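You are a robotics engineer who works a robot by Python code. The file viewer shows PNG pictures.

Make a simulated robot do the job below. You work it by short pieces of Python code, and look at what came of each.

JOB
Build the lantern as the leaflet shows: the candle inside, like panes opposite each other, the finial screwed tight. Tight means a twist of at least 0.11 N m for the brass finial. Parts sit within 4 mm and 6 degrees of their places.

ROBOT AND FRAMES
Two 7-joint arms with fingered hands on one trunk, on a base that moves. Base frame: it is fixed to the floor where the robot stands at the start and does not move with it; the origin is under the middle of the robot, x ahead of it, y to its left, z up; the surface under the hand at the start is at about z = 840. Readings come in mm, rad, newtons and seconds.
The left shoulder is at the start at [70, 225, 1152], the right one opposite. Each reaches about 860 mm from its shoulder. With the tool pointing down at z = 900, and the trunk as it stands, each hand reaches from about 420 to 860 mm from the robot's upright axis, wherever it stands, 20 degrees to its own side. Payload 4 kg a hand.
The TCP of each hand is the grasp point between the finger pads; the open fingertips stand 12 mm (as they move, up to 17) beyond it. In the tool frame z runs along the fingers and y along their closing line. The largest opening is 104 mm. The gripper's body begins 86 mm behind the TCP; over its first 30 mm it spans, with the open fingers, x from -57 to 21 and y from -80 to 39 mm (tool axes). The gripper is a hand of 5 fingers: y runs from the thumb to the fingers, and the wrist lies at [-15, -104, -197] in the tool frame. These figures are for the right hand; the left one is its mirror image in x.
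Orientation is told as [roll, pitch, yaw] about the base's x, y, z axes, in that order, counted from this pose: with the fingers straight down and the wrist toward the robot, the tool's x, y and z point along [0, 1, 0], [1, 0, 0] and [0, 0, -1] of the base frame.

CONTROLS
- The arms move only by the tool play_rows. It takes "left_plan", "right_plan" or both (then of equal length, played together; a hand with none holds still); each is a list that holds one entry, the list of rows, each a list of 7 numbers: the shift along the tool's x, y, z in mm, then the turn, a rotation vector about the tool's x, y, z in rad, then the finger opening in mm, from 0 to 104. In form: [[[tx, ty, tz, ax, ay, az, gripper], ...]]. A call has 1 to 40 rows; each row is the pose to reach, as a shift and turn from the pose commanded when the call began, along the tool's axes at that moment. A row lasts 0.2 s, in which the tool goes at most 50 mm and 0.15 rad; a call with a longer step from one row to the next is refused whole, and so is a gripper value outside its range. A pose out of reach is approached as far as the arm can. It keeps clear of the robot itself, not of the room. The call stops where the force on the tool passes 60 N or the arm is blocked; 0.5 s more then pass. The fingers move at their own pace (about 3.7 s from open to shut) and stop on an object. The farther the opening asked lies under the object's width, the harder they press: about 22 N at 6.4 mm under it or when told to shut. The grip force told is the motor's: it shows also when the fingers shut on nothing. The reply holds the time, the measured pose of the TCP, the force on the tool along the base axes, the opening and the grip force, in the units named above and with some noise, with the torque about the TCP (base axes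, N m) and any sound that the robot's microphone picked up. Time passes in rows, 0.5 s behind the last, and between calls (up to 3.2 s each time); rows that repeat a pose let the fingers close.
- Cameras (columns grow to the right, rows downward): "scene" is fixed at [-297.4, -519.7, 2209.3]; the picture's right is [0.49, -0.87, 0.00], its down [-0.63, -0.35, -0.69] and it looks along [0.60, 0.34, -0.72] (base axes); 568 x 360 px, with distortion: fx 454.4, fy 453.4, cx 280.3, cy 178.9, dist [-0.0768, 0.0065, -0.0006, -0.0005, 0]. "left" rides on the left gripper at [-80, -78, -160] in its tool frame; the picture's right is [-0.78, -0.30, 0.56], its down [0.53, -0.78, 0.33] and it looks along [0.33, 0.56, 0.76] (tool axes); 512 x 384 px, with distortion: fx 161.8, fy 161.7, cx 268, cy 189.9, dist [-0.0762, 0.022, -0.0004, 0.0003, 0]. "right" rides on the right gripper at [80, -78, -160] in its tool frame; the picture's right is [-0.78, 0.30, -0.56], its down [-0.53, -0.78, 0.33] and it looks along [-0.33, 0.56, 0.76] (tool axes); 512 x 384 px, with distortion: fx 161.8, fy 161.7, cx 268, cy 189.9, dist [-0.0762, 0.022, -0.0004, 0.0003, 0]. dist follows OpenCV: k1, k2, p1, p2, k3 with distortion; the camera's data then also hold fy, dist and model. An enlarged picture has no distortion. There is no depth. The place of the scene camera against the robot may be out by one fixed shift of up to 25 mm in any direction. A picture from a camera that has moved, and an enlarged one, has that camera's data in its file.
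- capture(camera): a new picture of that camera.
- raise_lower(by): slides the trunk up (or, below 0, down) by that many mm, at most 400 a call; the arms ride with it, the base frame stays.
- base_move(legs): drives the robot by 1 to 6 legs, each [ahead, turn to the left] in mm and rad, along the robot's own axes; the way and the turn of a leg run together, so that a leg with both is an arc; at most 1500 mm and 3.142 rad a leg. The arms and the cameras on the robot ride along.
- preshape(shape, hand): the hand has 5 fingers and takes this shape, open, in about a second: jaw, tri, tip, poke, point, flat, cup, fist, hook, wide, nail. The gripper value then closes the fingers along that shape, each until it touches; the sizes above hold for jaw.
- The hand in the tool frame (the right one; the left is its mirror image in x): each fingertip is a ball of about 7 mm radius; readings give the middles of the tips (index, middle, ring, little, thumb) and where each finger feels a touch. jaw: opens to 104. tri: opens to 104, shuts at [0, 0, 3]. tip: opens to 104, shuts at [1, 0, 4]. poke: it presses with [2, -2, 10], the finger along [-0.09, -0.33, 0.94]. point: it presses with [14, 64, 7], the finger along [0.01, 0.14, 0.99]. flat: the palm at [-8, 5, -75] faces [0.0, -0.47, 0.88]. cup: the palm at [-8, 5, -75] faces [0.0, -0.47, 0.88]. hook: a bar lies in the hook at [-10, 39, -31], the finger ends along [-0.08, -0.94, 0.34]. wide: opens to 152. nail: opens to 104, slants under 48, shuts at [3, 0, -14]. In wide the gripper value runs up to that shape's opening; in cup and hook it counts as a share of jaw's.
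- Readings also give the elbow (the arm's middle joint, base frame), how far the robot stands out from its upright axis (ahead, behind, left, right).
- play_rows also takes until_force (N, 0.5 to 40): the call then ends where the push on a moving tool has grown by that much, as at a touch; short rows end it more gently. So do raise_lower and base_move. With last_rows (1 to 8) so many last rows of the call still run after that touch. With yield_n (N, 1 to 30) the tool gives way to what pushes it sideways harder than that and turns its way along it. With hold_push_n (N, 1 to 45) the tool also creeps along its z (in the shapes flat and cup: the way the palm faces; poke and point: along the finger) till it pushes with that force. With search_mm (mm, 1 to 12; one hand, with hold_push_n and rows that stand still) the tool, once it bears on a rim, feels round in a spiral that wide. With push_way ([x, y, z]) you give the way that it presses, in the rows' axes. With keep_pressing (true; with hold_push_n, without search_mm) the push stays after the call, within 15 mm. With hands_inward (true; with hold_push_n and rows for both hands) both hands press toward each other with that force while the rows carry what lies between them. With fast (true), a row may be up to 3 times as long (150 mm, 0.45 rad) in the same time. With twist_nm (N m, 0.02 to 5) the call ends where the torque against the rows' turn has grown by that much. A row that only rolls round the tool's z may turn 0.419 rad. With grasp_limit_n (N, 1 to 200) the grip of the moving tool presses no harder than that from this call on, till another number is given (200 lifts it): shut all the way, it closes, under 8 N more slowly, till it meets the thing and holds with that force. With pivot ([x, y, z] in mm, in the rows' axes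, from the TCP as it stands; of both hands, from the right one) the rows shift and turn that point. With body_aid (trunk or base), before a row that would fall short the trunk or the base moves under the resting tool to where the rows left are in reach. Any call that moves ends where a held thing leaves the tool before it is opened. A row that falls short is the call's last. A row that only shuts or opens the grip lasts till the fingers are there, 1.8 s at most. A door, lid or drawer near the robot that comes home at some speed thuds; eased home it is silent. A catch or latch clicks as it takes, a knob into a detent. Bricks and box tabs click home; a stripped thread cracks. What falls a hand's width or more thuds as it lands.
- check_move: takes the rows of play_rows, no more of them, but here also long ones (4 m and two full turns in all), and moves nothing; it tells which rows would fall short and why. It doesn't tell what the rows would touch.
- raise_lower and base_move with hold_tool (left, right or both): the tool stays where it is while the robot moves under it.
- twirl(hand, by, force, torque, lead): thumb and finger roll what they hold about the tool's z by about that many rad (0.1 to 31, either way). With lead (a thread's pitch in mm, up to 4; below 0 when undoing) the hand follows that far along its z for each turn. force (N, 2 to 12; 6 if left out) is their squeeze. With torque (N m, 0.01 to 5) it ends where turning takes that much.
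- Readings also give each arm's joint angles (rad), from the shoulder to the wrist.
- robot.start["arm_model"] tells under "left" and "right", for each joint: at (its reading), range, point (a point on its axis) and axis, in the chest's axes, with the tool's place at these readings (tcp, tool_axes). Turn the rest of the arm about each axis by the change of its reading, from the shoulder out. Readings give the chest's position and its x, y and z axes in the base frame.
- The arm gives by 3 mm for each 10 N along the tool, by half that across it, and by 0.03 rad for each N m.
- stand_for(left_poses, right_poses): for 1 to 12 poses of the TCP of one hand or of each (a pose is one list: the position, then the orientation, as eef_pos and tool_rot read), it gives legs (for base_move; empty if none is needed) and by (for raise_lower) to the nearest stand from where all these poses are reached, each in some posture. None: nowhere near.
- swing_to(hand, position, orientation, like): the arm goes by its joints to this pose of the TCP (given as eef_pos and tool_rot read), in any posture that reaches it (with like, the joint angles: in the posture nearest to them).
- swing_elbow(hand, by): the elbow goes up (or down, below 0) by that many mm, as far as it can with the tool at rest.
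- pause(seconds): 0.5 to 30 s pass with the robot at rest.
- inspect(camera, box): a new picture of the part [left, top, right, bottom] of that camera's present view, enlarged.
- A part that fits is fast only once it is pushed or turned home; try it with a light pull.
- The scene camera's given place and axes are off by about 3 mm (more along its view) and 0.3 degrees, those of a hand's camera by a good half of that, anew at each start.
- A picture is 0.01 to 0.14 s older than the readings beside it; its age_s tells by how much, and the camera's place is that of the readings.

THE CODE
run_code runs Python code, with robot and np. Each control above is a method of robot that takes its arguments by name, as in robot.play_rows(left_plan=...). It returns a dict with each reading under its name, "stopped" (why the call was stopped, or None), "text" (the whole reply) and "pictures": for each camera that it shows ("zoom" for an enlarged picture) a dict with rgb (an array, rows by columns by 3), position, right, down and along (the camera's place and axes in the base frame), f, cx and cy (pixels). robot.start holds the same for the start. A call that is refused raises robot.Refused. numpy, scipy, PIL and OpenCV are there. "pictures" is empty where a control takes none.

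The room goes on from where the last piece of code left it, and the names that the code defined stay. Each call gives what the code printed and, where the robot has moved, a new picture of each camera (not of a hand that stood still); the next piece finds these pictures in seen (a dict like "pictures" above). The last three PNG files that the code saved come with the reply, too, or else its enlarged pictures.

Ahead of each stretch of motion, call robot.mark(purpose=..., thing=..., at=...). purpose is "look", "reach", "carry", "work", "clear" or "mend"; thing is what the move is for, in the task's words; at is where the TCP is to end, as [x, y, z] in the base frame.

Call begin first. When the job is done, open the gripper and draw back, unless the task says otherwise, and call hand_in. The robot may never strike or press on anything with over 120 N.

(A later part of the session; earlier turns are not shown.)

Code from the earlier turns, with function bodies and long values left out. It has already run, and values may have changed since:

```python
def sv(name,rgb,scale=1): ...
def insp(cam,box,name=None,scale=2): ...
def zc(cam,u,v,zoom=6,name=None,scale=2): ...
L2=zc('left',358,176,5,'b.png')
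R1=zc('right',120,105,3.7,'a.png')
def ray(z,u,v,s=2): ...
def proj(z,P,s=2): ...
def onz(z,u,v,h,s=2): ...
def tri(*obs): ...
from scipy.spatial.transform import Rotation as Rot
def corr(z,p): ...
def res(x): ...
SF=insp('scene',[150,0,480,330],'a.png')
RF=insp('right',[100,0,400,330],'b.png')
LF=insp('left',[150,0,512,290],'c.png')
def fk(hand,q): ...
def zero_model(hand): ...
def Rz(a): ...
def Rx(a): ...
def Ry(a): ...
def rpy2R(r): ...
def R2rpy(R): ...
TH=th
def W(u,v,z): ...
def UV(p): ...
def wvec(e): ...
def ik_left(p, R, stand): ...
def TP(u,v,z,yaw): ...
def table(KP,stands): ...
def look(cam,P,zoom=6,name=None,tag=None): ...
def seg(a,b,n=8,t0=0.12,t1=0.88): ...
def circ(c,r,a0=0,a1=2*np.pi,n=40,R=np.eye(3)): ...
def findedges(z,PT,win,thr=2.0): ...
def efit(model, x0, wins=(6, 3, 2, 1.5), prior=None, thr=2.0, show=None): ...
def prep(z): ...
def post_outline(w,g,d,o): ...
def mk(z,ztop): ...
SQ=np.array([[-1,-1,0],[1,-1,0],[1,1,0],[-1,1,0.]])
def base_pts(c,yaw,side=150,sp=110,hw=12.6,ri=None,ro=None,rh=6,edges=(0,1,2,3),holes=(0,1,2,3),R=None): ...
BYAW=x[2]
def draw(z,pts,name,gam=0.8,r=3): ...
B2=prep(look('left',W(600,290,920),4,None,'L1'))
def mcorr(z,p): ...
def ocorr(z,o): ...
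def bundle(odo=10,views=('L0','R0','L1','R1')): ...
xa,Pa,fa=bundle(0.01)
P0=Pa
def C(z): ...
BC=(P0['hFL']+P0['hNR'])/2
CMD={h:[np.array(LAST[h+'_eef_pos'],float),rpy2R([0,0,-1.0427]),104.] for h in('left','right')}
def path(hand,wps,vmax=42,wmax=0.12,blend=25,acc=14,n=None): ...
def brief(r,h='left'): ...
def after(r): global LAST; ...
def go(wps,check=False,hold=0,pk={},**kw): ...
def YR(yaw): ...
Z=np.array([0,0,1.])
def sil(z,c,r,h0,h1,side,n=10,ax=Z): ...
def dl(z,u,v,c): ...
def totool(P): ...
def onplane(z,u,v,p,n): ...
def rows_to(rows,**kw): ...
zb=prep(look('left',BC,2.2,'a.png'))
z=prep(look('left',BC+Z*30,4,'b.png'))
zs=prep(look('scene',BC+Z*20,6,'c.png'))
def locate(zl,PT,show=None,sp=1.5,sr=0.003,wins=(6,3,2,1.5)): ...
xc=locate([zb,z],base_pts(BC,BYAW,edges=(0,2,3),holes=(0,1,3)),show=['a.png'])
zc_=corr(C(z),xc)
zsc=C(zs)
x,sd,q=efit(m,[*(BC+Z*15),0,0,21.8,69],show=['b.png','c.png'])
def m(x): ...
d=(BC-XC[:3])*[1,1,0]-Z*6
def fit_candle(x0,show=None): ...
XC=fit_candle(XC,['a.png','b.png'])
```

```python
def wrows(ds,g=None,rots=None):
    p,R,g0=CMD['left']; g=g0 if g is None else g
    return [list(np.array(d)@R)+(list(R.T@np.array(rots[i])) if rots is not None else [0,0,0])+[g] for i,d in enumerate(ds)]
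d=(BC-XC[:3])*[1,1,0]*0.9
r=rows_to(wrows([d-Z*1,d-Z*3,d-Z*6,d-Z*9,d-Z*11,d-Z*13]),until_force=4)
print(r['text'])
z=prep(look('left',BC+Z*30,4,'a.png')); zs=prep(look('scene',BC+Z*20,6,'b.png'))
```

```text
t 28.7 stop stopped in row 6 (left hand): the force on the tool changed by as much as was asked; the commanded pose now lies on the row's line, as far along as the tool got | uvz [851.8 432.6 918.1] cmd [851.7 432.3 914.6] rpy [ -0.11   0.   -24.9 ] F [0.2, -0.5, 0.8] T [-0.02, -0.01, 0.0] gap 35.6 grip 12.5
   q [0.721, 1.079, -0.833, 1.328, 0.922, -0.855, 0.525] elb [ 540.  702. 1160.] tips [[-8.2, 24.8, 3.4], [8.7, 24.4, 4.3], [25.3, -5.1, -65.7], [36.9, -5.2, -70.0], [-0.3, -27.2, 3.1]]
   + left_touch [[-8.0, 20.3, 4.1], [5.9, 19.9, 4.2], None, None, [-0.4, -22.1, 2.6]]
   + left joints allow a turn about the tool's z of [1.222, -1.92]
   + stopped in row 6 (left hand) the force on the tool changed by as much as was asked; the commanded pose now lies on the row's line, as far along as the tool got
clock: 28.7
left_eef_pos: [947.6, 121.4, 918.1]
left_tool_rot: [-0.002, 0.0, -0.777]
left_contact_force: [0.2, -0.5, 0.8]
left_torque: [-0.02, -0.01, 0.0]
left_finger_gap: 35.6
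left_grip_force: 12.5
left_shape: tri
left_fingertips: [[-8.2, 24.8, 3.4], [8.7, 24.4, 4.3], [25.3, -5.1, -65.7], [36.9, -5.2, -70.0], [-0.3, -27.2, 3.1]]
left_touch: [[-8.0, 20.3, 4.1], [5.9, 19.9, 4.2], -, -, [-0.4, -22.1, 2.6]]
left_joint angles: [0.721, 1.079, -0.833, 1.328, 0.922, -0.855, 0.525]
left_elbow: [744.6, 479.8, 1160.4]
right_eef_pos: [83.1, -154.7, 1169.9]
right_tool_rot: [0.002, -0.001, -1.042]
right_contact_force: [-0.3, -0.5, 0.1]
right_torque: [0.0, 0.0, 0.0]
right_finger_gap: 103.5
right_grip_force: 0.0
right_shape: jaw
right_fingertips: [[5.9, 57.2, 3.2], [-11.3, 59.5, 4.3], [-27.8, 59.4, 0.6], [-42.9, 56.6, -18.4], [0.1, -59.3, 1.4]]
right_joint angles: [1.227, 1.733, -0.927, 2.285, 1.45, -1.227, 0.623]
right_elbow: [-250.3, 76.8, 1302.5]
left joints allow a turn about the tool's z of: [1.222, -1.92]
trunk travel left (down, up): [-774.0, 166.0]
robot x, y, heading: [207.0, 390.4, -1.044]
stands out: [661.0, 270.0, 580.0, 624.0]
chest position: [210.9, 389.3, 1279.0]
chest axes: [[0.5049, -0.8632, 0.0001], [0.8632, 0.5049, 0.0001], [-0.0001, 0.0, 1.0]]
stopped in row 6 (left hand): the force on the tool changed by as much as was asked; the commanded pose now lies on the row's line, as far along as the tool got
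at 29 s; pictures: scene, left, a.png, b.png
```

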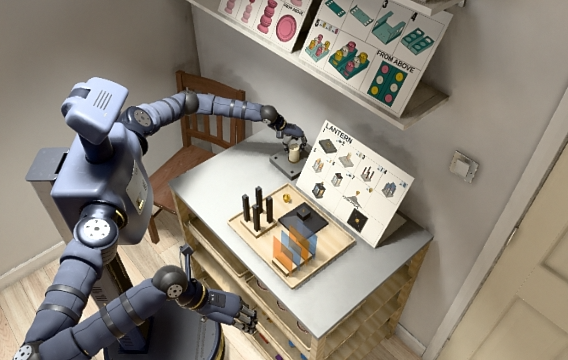

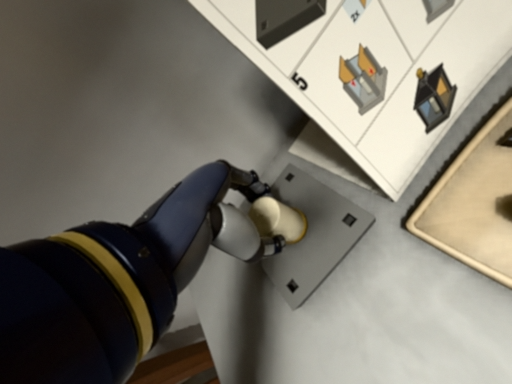

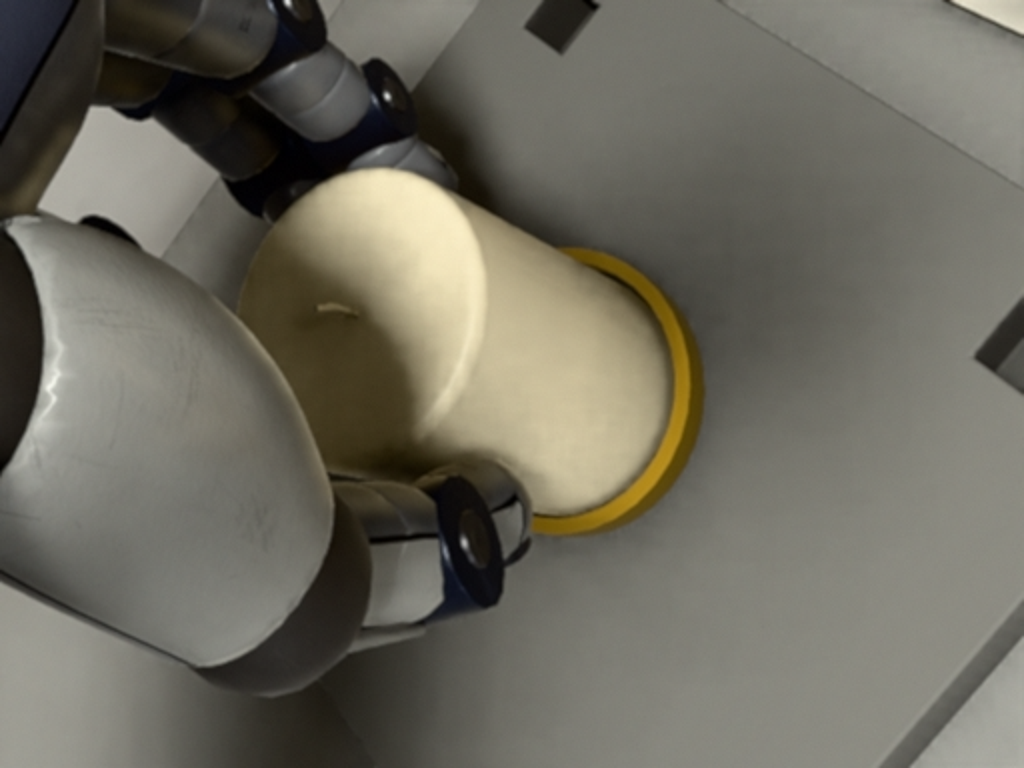

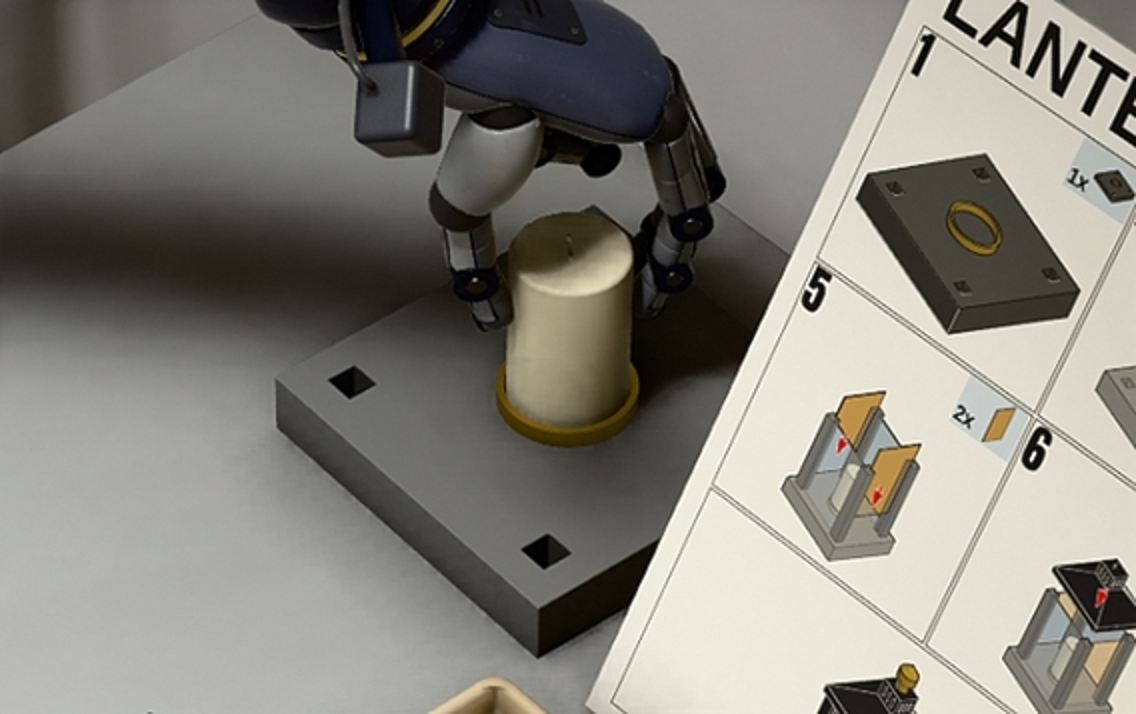

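```python
CMD['left'][0][2]=917.8
HOLE={k:BC+Rz(BYAW)@(SQ[i]*55) for i,k in enumerate(('NR','FR','FL','NL'))}
BY=np.degrees(BYAW-TH); print(BY,{k:UV(v).round(1) for k,v in HOLE.items()})
LBL=P0['leafBL']; LTL=tri((C(SF),588,262),(C(RF),539,33),(C(LF),372,48))[0]; print(UV(LBL),UV(LTL))
for h in (125,140,160):
    cam=UV(HOLE['FR']+Z*h+YR(BY)@[-80,-78,-160])
    for tg in (HOLE['FR'],HOLE['FR']+W(7,-7,0),HOLE['FR']+W(9,-9,30)):
        t=UV(tg); k=(331-cam[1])/(t[1]-cam[1]); p=cam+k*(t-cam); a,b=UV(LBL),UV(LTL)
        print(h,p.round(0),'above the edge by',(p[2]-(a[2]+(p[0]-a[0])*(b[2]-a[2])/(b[0]-a[0]))).round(1))
PC={k:np.mean([P0['p%s_%s'%(k,c)] for c in('nl','nr','fr','fl')],0) for k in('NL','NR','FL','FR')}
PYAW={'NL':-1.931,'NR':-1.928,'FL':-1.929+np.pi,'FR':-1.929+np.pi}
def top_pts(c,yaw,R=None):
    O=np.c_[post_outline(17.55,4.7,4.5,0),np.zeros(12)]@(Rz(yaw) if R is None else R).T+c
    L=[14,5,3,3,3,5,5,3,3,3,5,14]
    return np.vstack([seg(O[i],O[(i+1)%12],L[i],*((0.12,0.88) if L[i]>10 else (0.3,0.7))) for i in range(12)])
for k in PC:
    x,sd,q=efit(lambda x:[(fa(z),top_pts(x[:3],x[3])) for z in (L2,R1,B2)],[*PC[k],PYAW[k]],wins=(3,2)); print(k,UV(x[:3]),np.degrees(x[3]-TH),q); PC[k]=x[:3]; PYAW[k]=x[3]
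zs=prep(look('scene',W(530,270,950),6)); draw(C(zs),np.vstack([top_pts(PC[k],PYAW[k]) for k in PC]),'a.png',r=1)
p=CMD['left'][0]
go([(p+Z*60,),(PC['FL']+W(40,20,60),YR(-0.9)),(PC['FL']+Z*20,),(PC['FL']-Z*18,)],check=True)
```

```text
-2.5266923978454807 {'NR': array([793.1, 379.2, 862.6]), 'FR': array([903. , 374.3, 862.6]), 'FL': array([907.8, 484.2, 862.6]), 'NL': array([797.9, 489.1, 862.6])}
[767.214 328.949 842.238] [ 915.498  332.227 1104.2  ]
125 [ 857.  331. 1024.] above the edge by 23.4
125 [ 864.  331. 1012.] above the edge by -1.2
125 [ 866.  331. 1022.] above the edge by 5.6
140 [ 857.  331. 1033.] above the edge by 31.9
140 [ 864.  331. 1019.] above the edge by 6.6
140 [ 866.  331. 1030.] above the edge by 13.2
160 [ 857.  331. 1044.] above the edge by 43.3
160 [ 864.  331. 1030.] above the edge by 17.1
160 [ 866.  331. 1040.] above the edge by 23.4
NL [495.975 301.832 996.519] -91.00395021470403 (0.24258841665371111, 197)
NR [494.913 241.072 997.241] -90.63687331293954 (0.17635754712254267, 197)
FL [556.363 300.995 996.451] 89.28658628551142 (0.24568205998188014, 197)
FR [555.428 240.553 996.772] 89.51130239717735 (0.18695400861547082, 196)
14 every row is in reach
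left fingertips at the last pose, as now bent (base frame): [[646.0, 80.0, 973.0], [651.0, 97.0, 973.0], [630.0, 122.0, 1043.0], [634.0, 133.0, 1047.0], [600.0, 106.0, 974.0]]
at 29 s; pictures: scene, a.png
```

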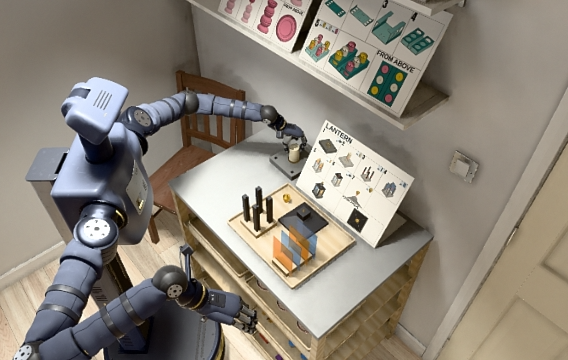

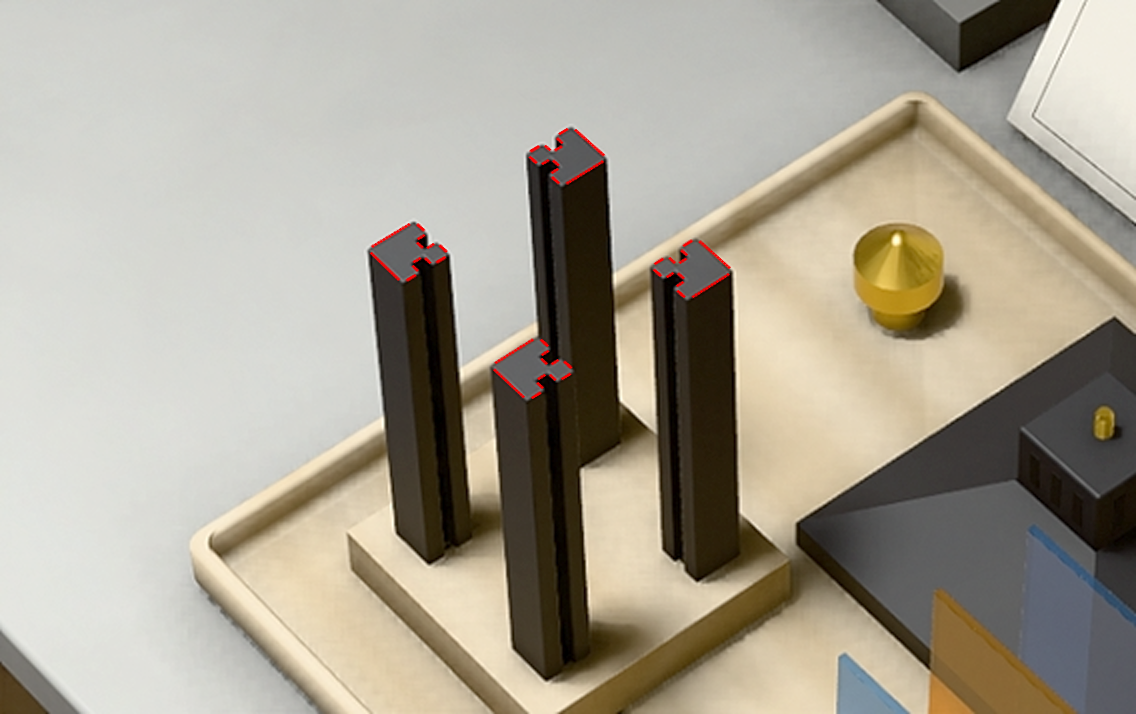

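```python
p=CMD['left'][0]
robot.mark(purpose="clear",thing="candle",at=(p+Z*50).tolist())
r=rows_to([[0,0,0,0,0,0,56]])
robot.mark(purpose="reach",thing="post",at=(PC['FL']-Z*18).tolist())
r=go([(p+Z*70,None,56),(PC['FL']+W(25,12,55),YR(-0.8),36),(PC['FL']+Z*16,None,34)],pk=dict(blend=35))
def fit_top(k,show=None):
    z=prep(look('left',PC[k],4.5)); zs=prep(look('scene',PC[k],6))
    x,sd,q=efit(lambda x:[(C(z),top_pts(np.r_[x[:2],PC[k][2]],x[2]))],[*PC[k][:2],PYAW[k]],wins=(10,6,3,2),show=show)
    print('seen minus map (uv)',UV(np.r_[x[:2]-PC[k][:2],0]),np.degrees(x[2]-PYAW[k]),q)
    return x,z,zs
x,z,zs=fit_top('FL',['a.png']); draw(C(zs),CMD['left'][0]+np.array(r['left_fingertips'])@CMD['left'][1].T,'b.png')
draw(C(z),np.array(r['left_eef_pos'])+np.array(r['left_fingertips'])@CMD['left'][1].T,'c.png')
```

```text
t 30.6 stop None | uvz [852.  432.4 917.6] cmd [851.7 432.3 917.8] rpy [ -0.29   0.   -24.84] F [1.0, 0.6, 0.4] T [0.01, -0.01, -0.04] gap 56.3 grip 0.1
   q [0.723, 1.079, -0.833, 1.326, 0.922, -0.855, 0.525] elb [ 541.  703. 1160.] tips [[-8.7, 35.2, 3.7], [8.8, 35.3, 3.6], [25.4, -6.7, -55.8], [37.4, -7.7, -61.7], [0.1, -35.7, 3.2]]
   + left_mean force [-0.06, -0.07, 0.47]
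   + right_mean force [0.02, 0.06, -0.11]
   + left joints allow a turn about the tool's z of [1.222, -1.92]
t 33.7 stop None | uvz [ 555.6  301.  1010.4] cmd [ 556.4  301.  1012.5] rpy [-0.   -0.23 -0.72] F [-0.1, -0.4, -0.1] T [0.01, -0.02, 0.0] gap 34.4 grip 0.1
   q [1.042, 0.806, -1.244, 2.234, 0.613, -1.974, 1.847] elb [ 574.  601. 1161.] tips [[-8.7, 24.8, 4.2], [8.9, 24.0, 3.6], [25.4, -6.7, -55.8], [36.1, -8.4, -62.0], [-0.6, -25.2, 3.6]]
   + left joints allow a turn about the tool's z of [4.712, -1.047]
seen minus map (uv) [0.742 0.021 0.   ] -0.12381362529213293 (0.17245209093786404, 53)
at 34 s; pictures: scene, left, a.png, b.png, c.png
```

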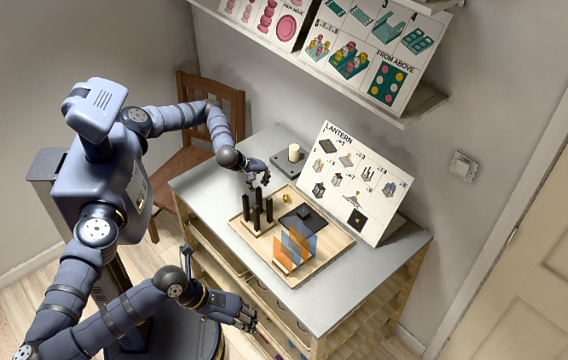

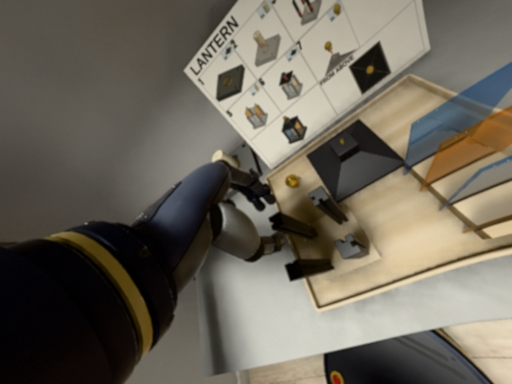

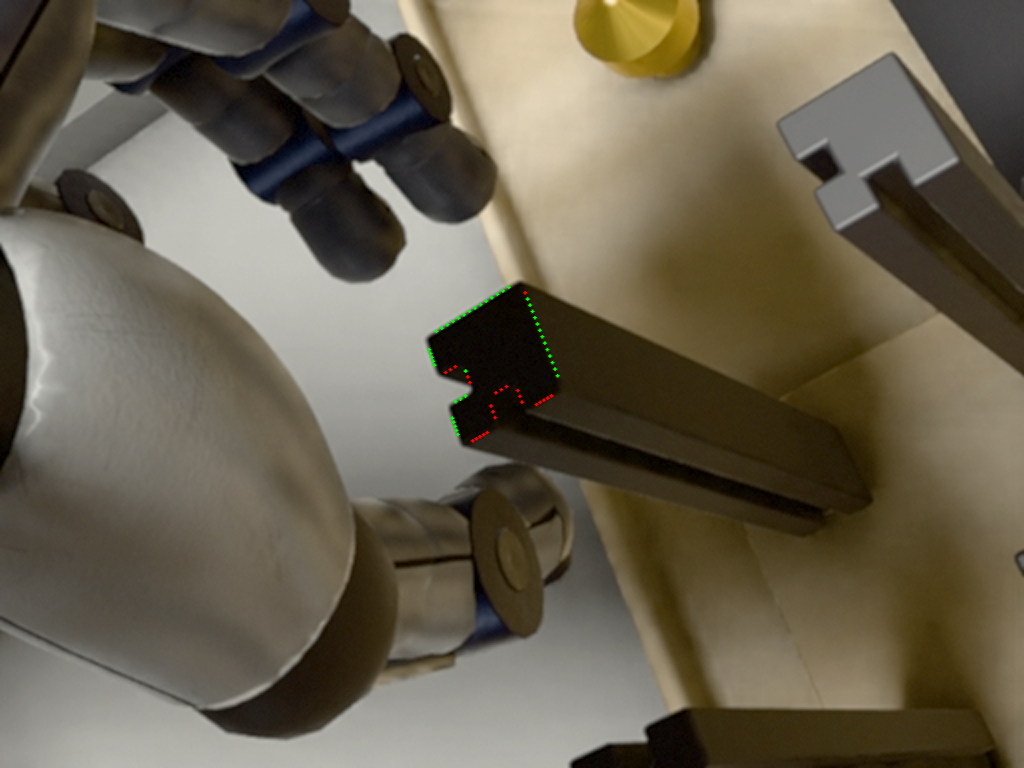

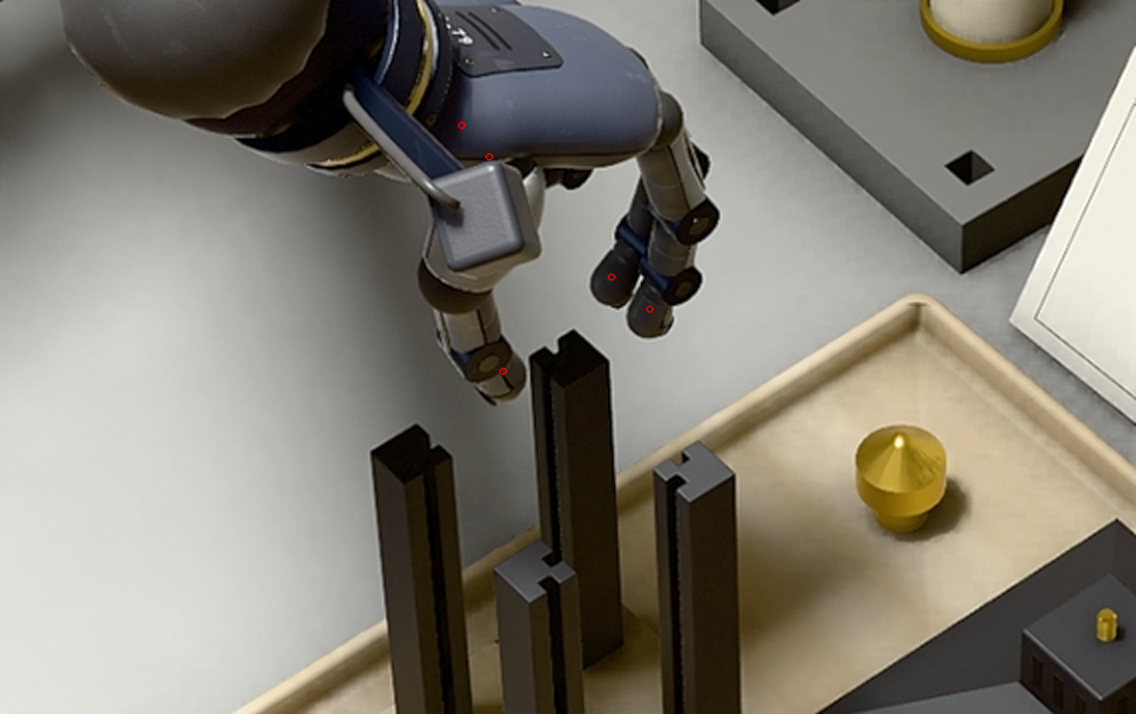

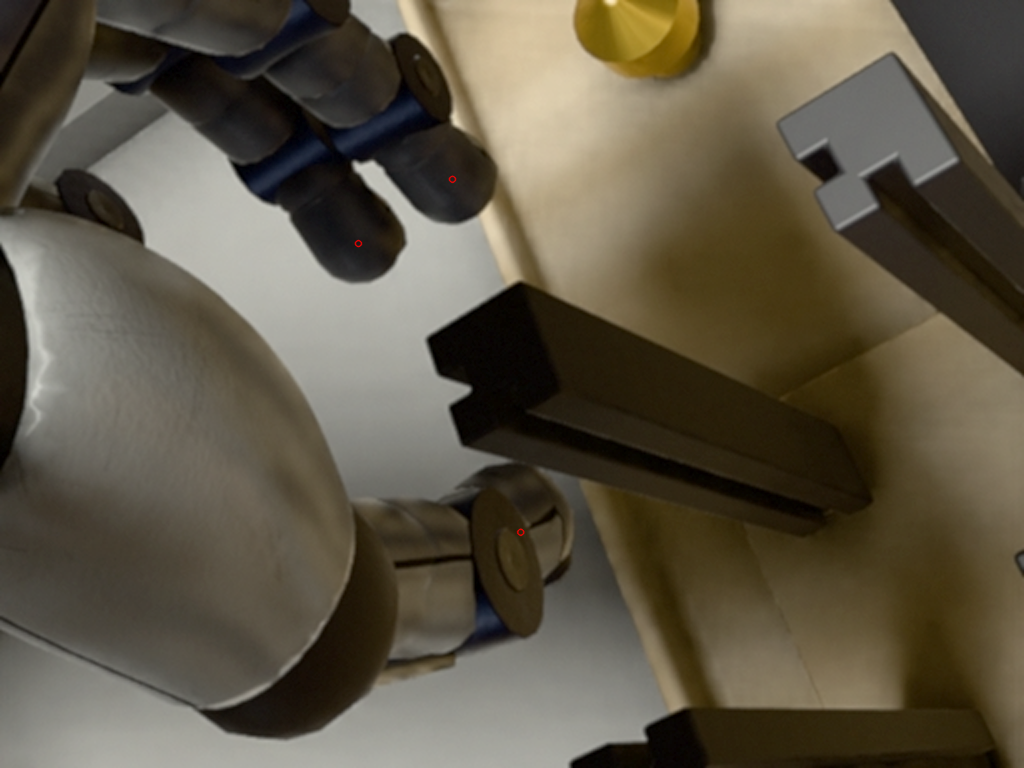

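```python
p=CMD['left'][0]
r=go([(p+W(0.7,0,-33),)],pk=dict(acc=9))
x,z,zs=fit_top('FL',['a.png'])
print((np.r_[x[:2],PC['FL'][2]]-r['left_eef_pos'])@CMD['left'][1])
```

```text
t 35.0 stop None | uvz [558.3 301.5 977.2] cmd [557.1 301.  979.5] rpy [-0.11 -0.11 -0.72] F [0.6, 0.4, 0.3] T [0.02, 0.0, -0.05] gap 34.4 grip 0.0
   q [0.983, 0.808, -1.283, 2.196, 0.536, -1.906, 1.854] elb [ 569.  602. 1148.] tips [[-8.7, 24.8, 4.2], [8.9, 24.0, 3.6], [25.4, -6.7, -55.8], [36.1, -8.4, -62.0], [-0.6, -25.2, 3.6]]
   + left joints allow a turn about the tool's z of [4.712, -1.047]
seen minus map (uv) [-0.213  0.572  0.   ] 0.5786616794451798 (0.2471151983790623, 57)
[  0.054  -2.13  -19.251]
at 35 s; pictures: scene, left, a.png
```

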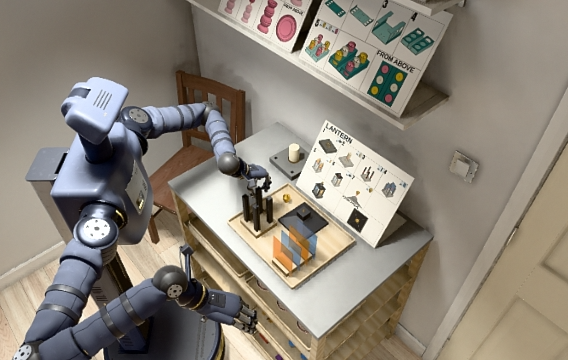

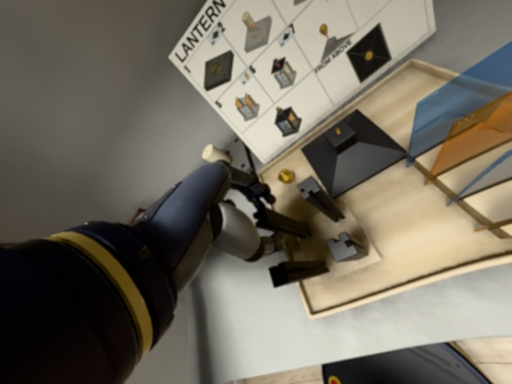

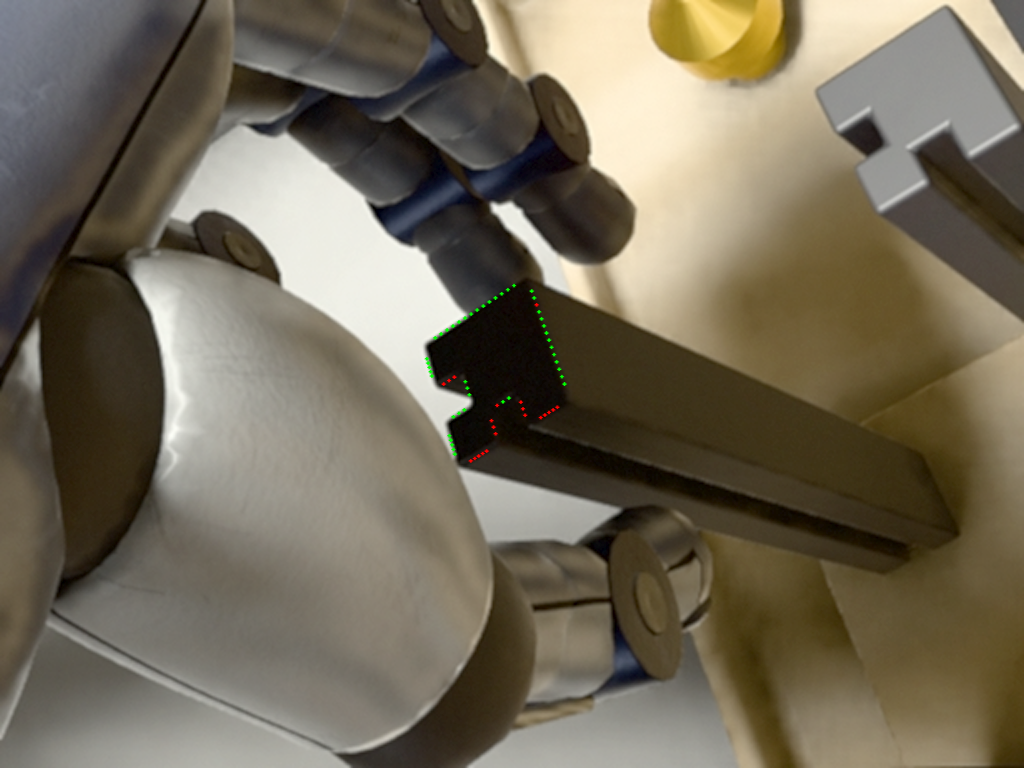

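```python
r=rows_to([[0,-1.0,0,0,0,0,30],[0,-1.0,0,0,0,0,6]],grasp_limit_n=20)
z=prep(look('left',PC['FL']-Z*40,4.5)); draw(C(z),None,'a.png',0.6)
```

```text
t 36.4 stop None | uvz [555.7 300.4 978. ] cmd [556.1 301.  979.5] rpy [-0.11 -0.23 -0.72] F [0.9, -0.6, -0.5] T [-0.02, -0.04, 0.02] gap 12.7 grip 19.6
   q [0.981, 0.805, -1.283, 2.197, 0.534, -1.911, 1.857] elb [ 570.  605. 1150.] tips [[-10.0, 12.0, 4.0], [9.1, 12.9, 3.0], [24.6, -7.5, -60.5], [36.3, -8.1, -66.6], [0.5, -14.5, 2.0]]
   + left_touch [[-8.4, 7.0, 5.2], [6.9, 8.7, 3.6], None, None, [-0.5, -10.0, 2.5]]
   + left joints allow a turn about the tool's z of [4.712, -1.047]
at 36 s; pictures: scene, left, a.png
```

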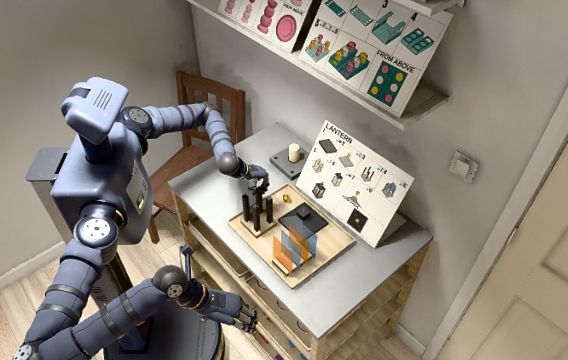

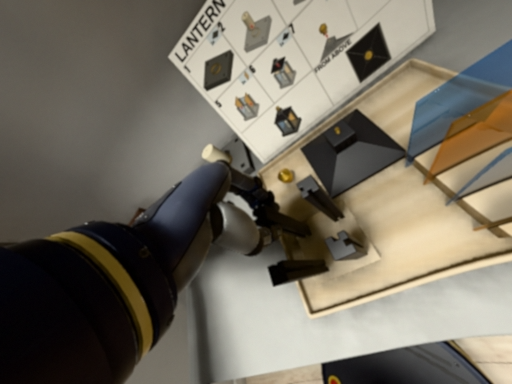

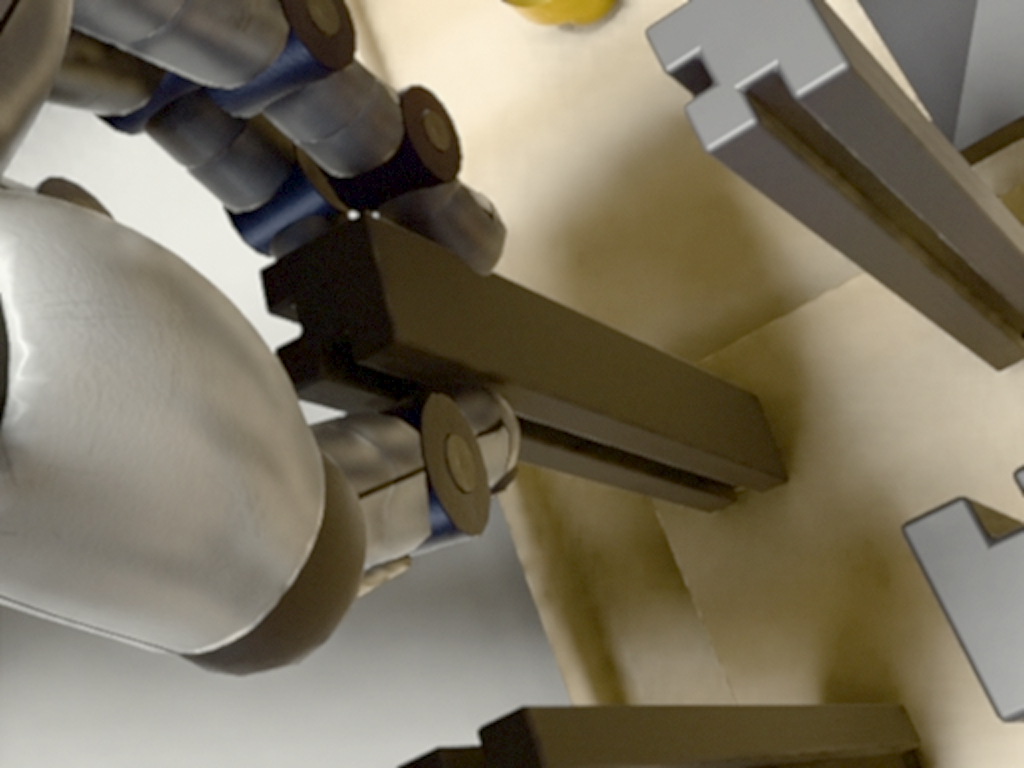

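```python
robot.mark(purpose="carry",thing="post",at=(HOLE['FR']+Z*116).tolist())
r=rows_to(wrows([Z*h for h in (3,8,14,21,28,34,38,40)]))
z=prep(look('left',PC['FL']-Z*95,6)); draw(C(z),None,'a.png',0.6); zs=prep(look('scene',PC['FL']-Z*60,6)); draw(C(zs),list(P0.values()),'b.png',0.6)
zr=prep(look('right',PC['FL']-Z*95,5)); draw(C(zr),None,'c.png',0.6)
```

```text
t 38.4 stop None | uvz [ 556.8  301.3 1018.3] cmd [ 556.1  301.  1019.5] rpy [-0.11 -0.23 -0.72] F [-0.4, -0.4, -1.2] T [-0.02, 0.03, -0.01] gap 12.6 grip 13.8
   q [1.14, 0.826, -1.326, 2.241, 0.681, -1.948, 1.897] elb [ 580.  597. 1187.] tips [[-9.3, 11.6, 4.8], [8.2, 13.2, 3.9], [25.0, -3.8, -66.3], [36.1, -5.2, -70.9], [1.4, -14.7, 3.4]]
   + left_touch [[-8.6, 6.7, 3.8], [6.0, 9.0, 3.6], None, None, [-0.2, -9.9, 2.9]]
   + left joints allow a turn about the tool's z of [4.712, -1.047]
at 38 s; pictures: scene, left, a.png, b.png, c.png
```

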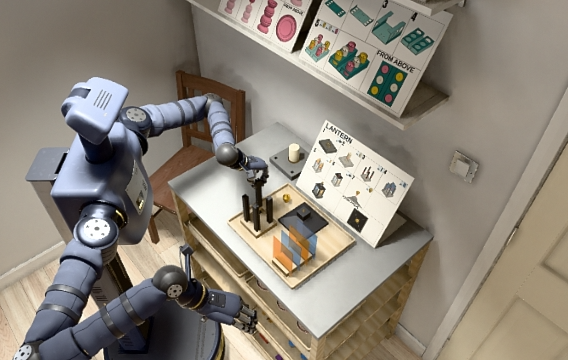

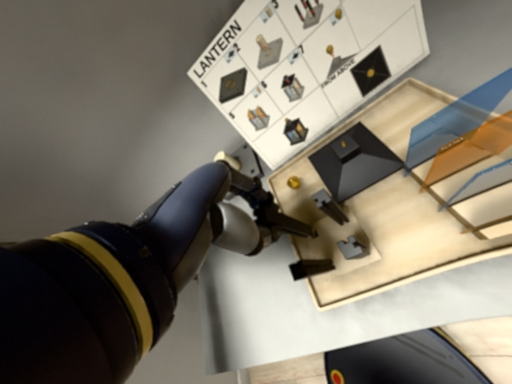

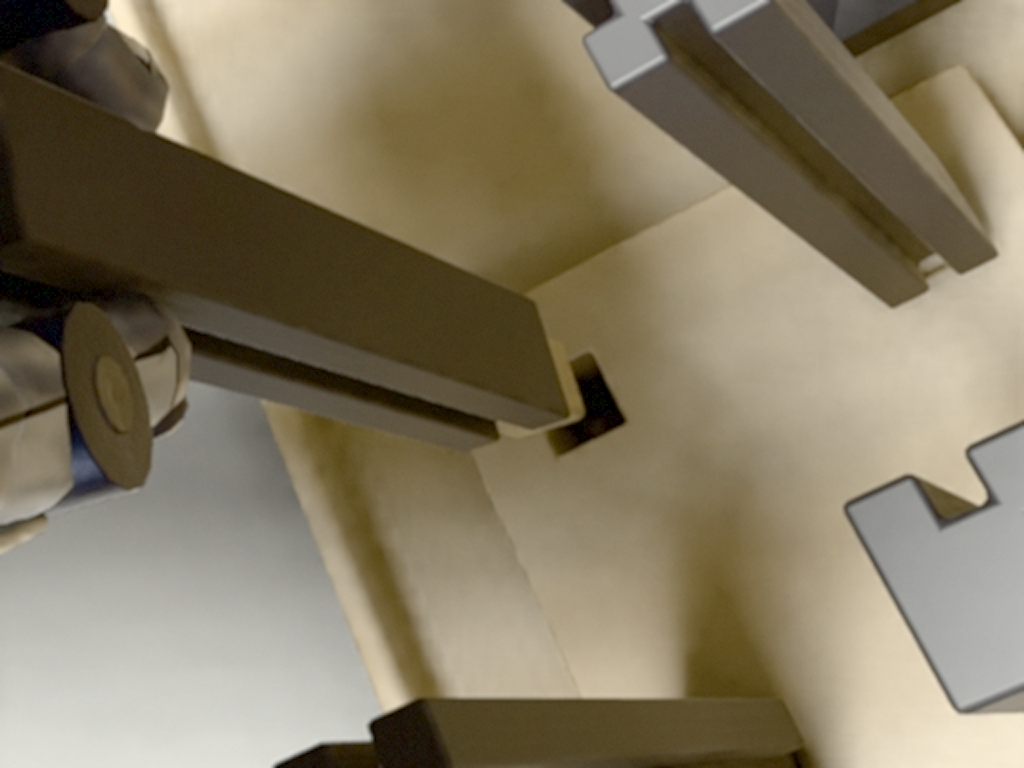

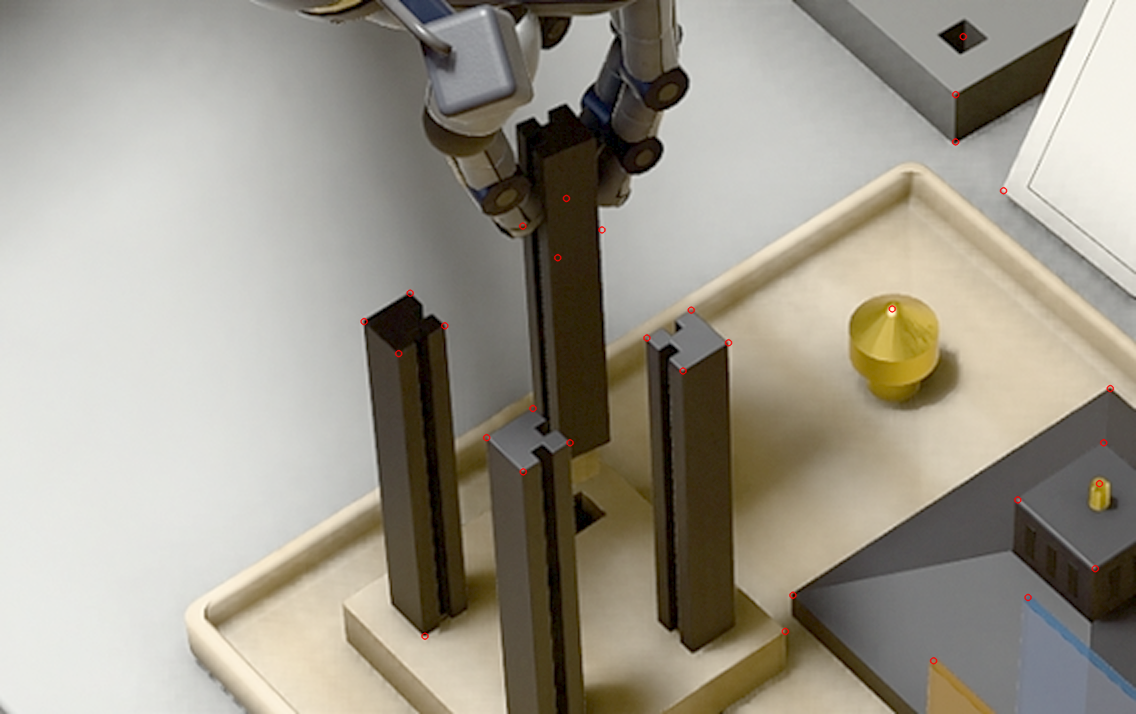

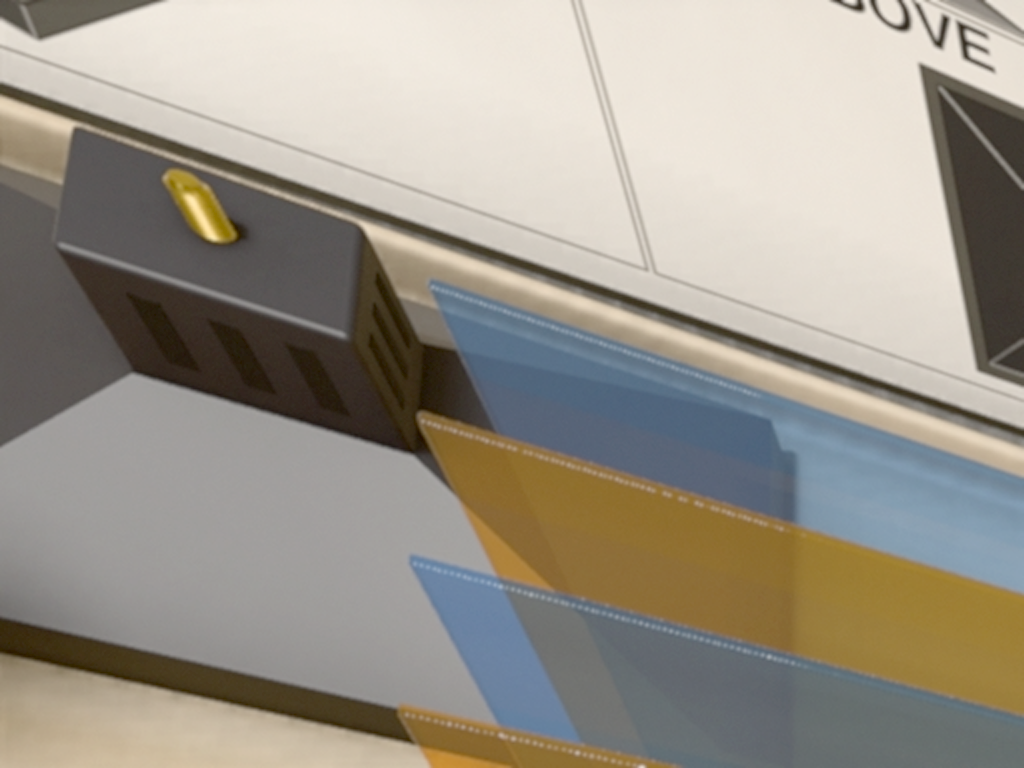

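```python
def post_pts(z,c,R,L=134.,w=17.8,peg=None,pw=12.,top=True,h0=3,h1=None):
    d=R.T@(z['position']-c); sx,sy=np.sign(d[0]),np.sign(d[1]); h=w/2; h1=h1 or L-3
    T=lambda *p: c+R@np.array(p,float)
    o=[seg(T(sx*h,-sy*h,h0),T(sx*h,-sy*h,h1),24,0,1),seg(T(-sx*h,sy*h,h0),T(-sx*h,sy*h,h1),24,0,1)]
    for a,b in((-7.8,-3.5),(3.5,7.8)):
        o+=[seg(T(sx*h,a,0),T(sx*h,b,0),5,0,1),seg(T(a,sy*h,0),T(b,sy*h,0),5,0,1)]
    if top: o.append(top_pts(T(0,0,L),0,R))
    if peg:
        k=pw/2; o+=[seg(T(sx*k,-k,-peg),T(sx*k,k,-peg),7,.2,.8),seg(T(-k,sy*k,-peg),T(k,sy*k,-peg),7,.2,.8)]
    return np.vstack(o)
def Rp(x,yaw): return Rot.from_rotvec(x).as_matrix()@Rz(yaw)
zw=prep(look('left',W(540,270,950),2.6))
xc=locate([zw],np.vstack([top_pts(PC[k],PYAW[k]) for k in('NL','NR','FR')]))
zw_=corr(C(zw),xc); z_=corr(C(z),xc); zs_=C(zs)
for k in('FR','NL'):
    x,sd,q=efit(lambda x:[(zz,post_pts(zz,x[:3],Rp(x[3:6],PYAW[k]),x[6],x[7])) for zz in (zw_,zs_)],[*(PC[k]-134*Z),0,0,0,134,17.8],wins=(4,3,2,1.5)); print(k,UV(x[:3]),x[3:],sd,q)
k='FL'
x,sd,q=efit(lambda x:[(zz,post_pts(zz,x[:3],Rp(x[3:6],PYAW[k]),x[6],x[7])) for zz in (zw_,zs_,z_)],[*(PC[k]-94*Z),0,0,0,134,17.8],wins=(6,4,3,2,1.5),show=['a.png','b.png']); print(k,UV(x[:3]),x[3:],sd,q)
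XP=x; Rq=Rp(x[3:6],PYAW[k])
o,d=ray(z_,586,418); 
for hh in (14,16,18,20): print(hh,Rq.T@(onplane(z_,586,418,x[:3]-Rq[:,2]*hh,Rq[:,2])-x[:3]),Rq.T@(onplane(z_,563,343,x[:3]-Rq[:,2]*hh,Rq[:,2])-x[:3]))
draw(z_,post_pts(z_,x[:3],Rq,x[6],x[7],peg=18),'c.png',0.6,1)
```

```text
cam corr [ 0.01 -1.19  0.3   0.7   0.06  0.05] (0.19162816987326792, 168)
FR [554.554 239.622 863.107] [ -0.001   0.003  -0.015 134.796  17.435] [0.086 0.042 0.144 0.    0.001 0.003 0.184 0.035] (0.17933000223608847, 267)
NL [495.152 300.77  863.092] [ -0.003   0.003   0.009 134.463  17.494] [0.072 0.075 0.157 0.001 0.001 0.003 0.2   0.041] (0.1557780744148316, 235)
FL [553.705 298.338 903.563] [ -0.025   0.034  -0.156 133.602  17.592] [0.079 0.042 0.182 0.001 0.001 0.003 0.24  0.027] (0.19247552092100736, 268)
14 [ -6.352   6.557 -14.   ] [ -6.448  -5.09  -14.   ]
16 [ -5.701   6.115 -16.   ] [ -5.797  -5.614 -16.   ]
18 [ -5.049   5.674 -18.   ] [ -5.147  -6.138 -18.   ]
20 [ -4.398   5.232 -20.   ] [ -4.496  -6.662 -20.   ]
at 38 s; pictures: a.png, b.png, c.png
```

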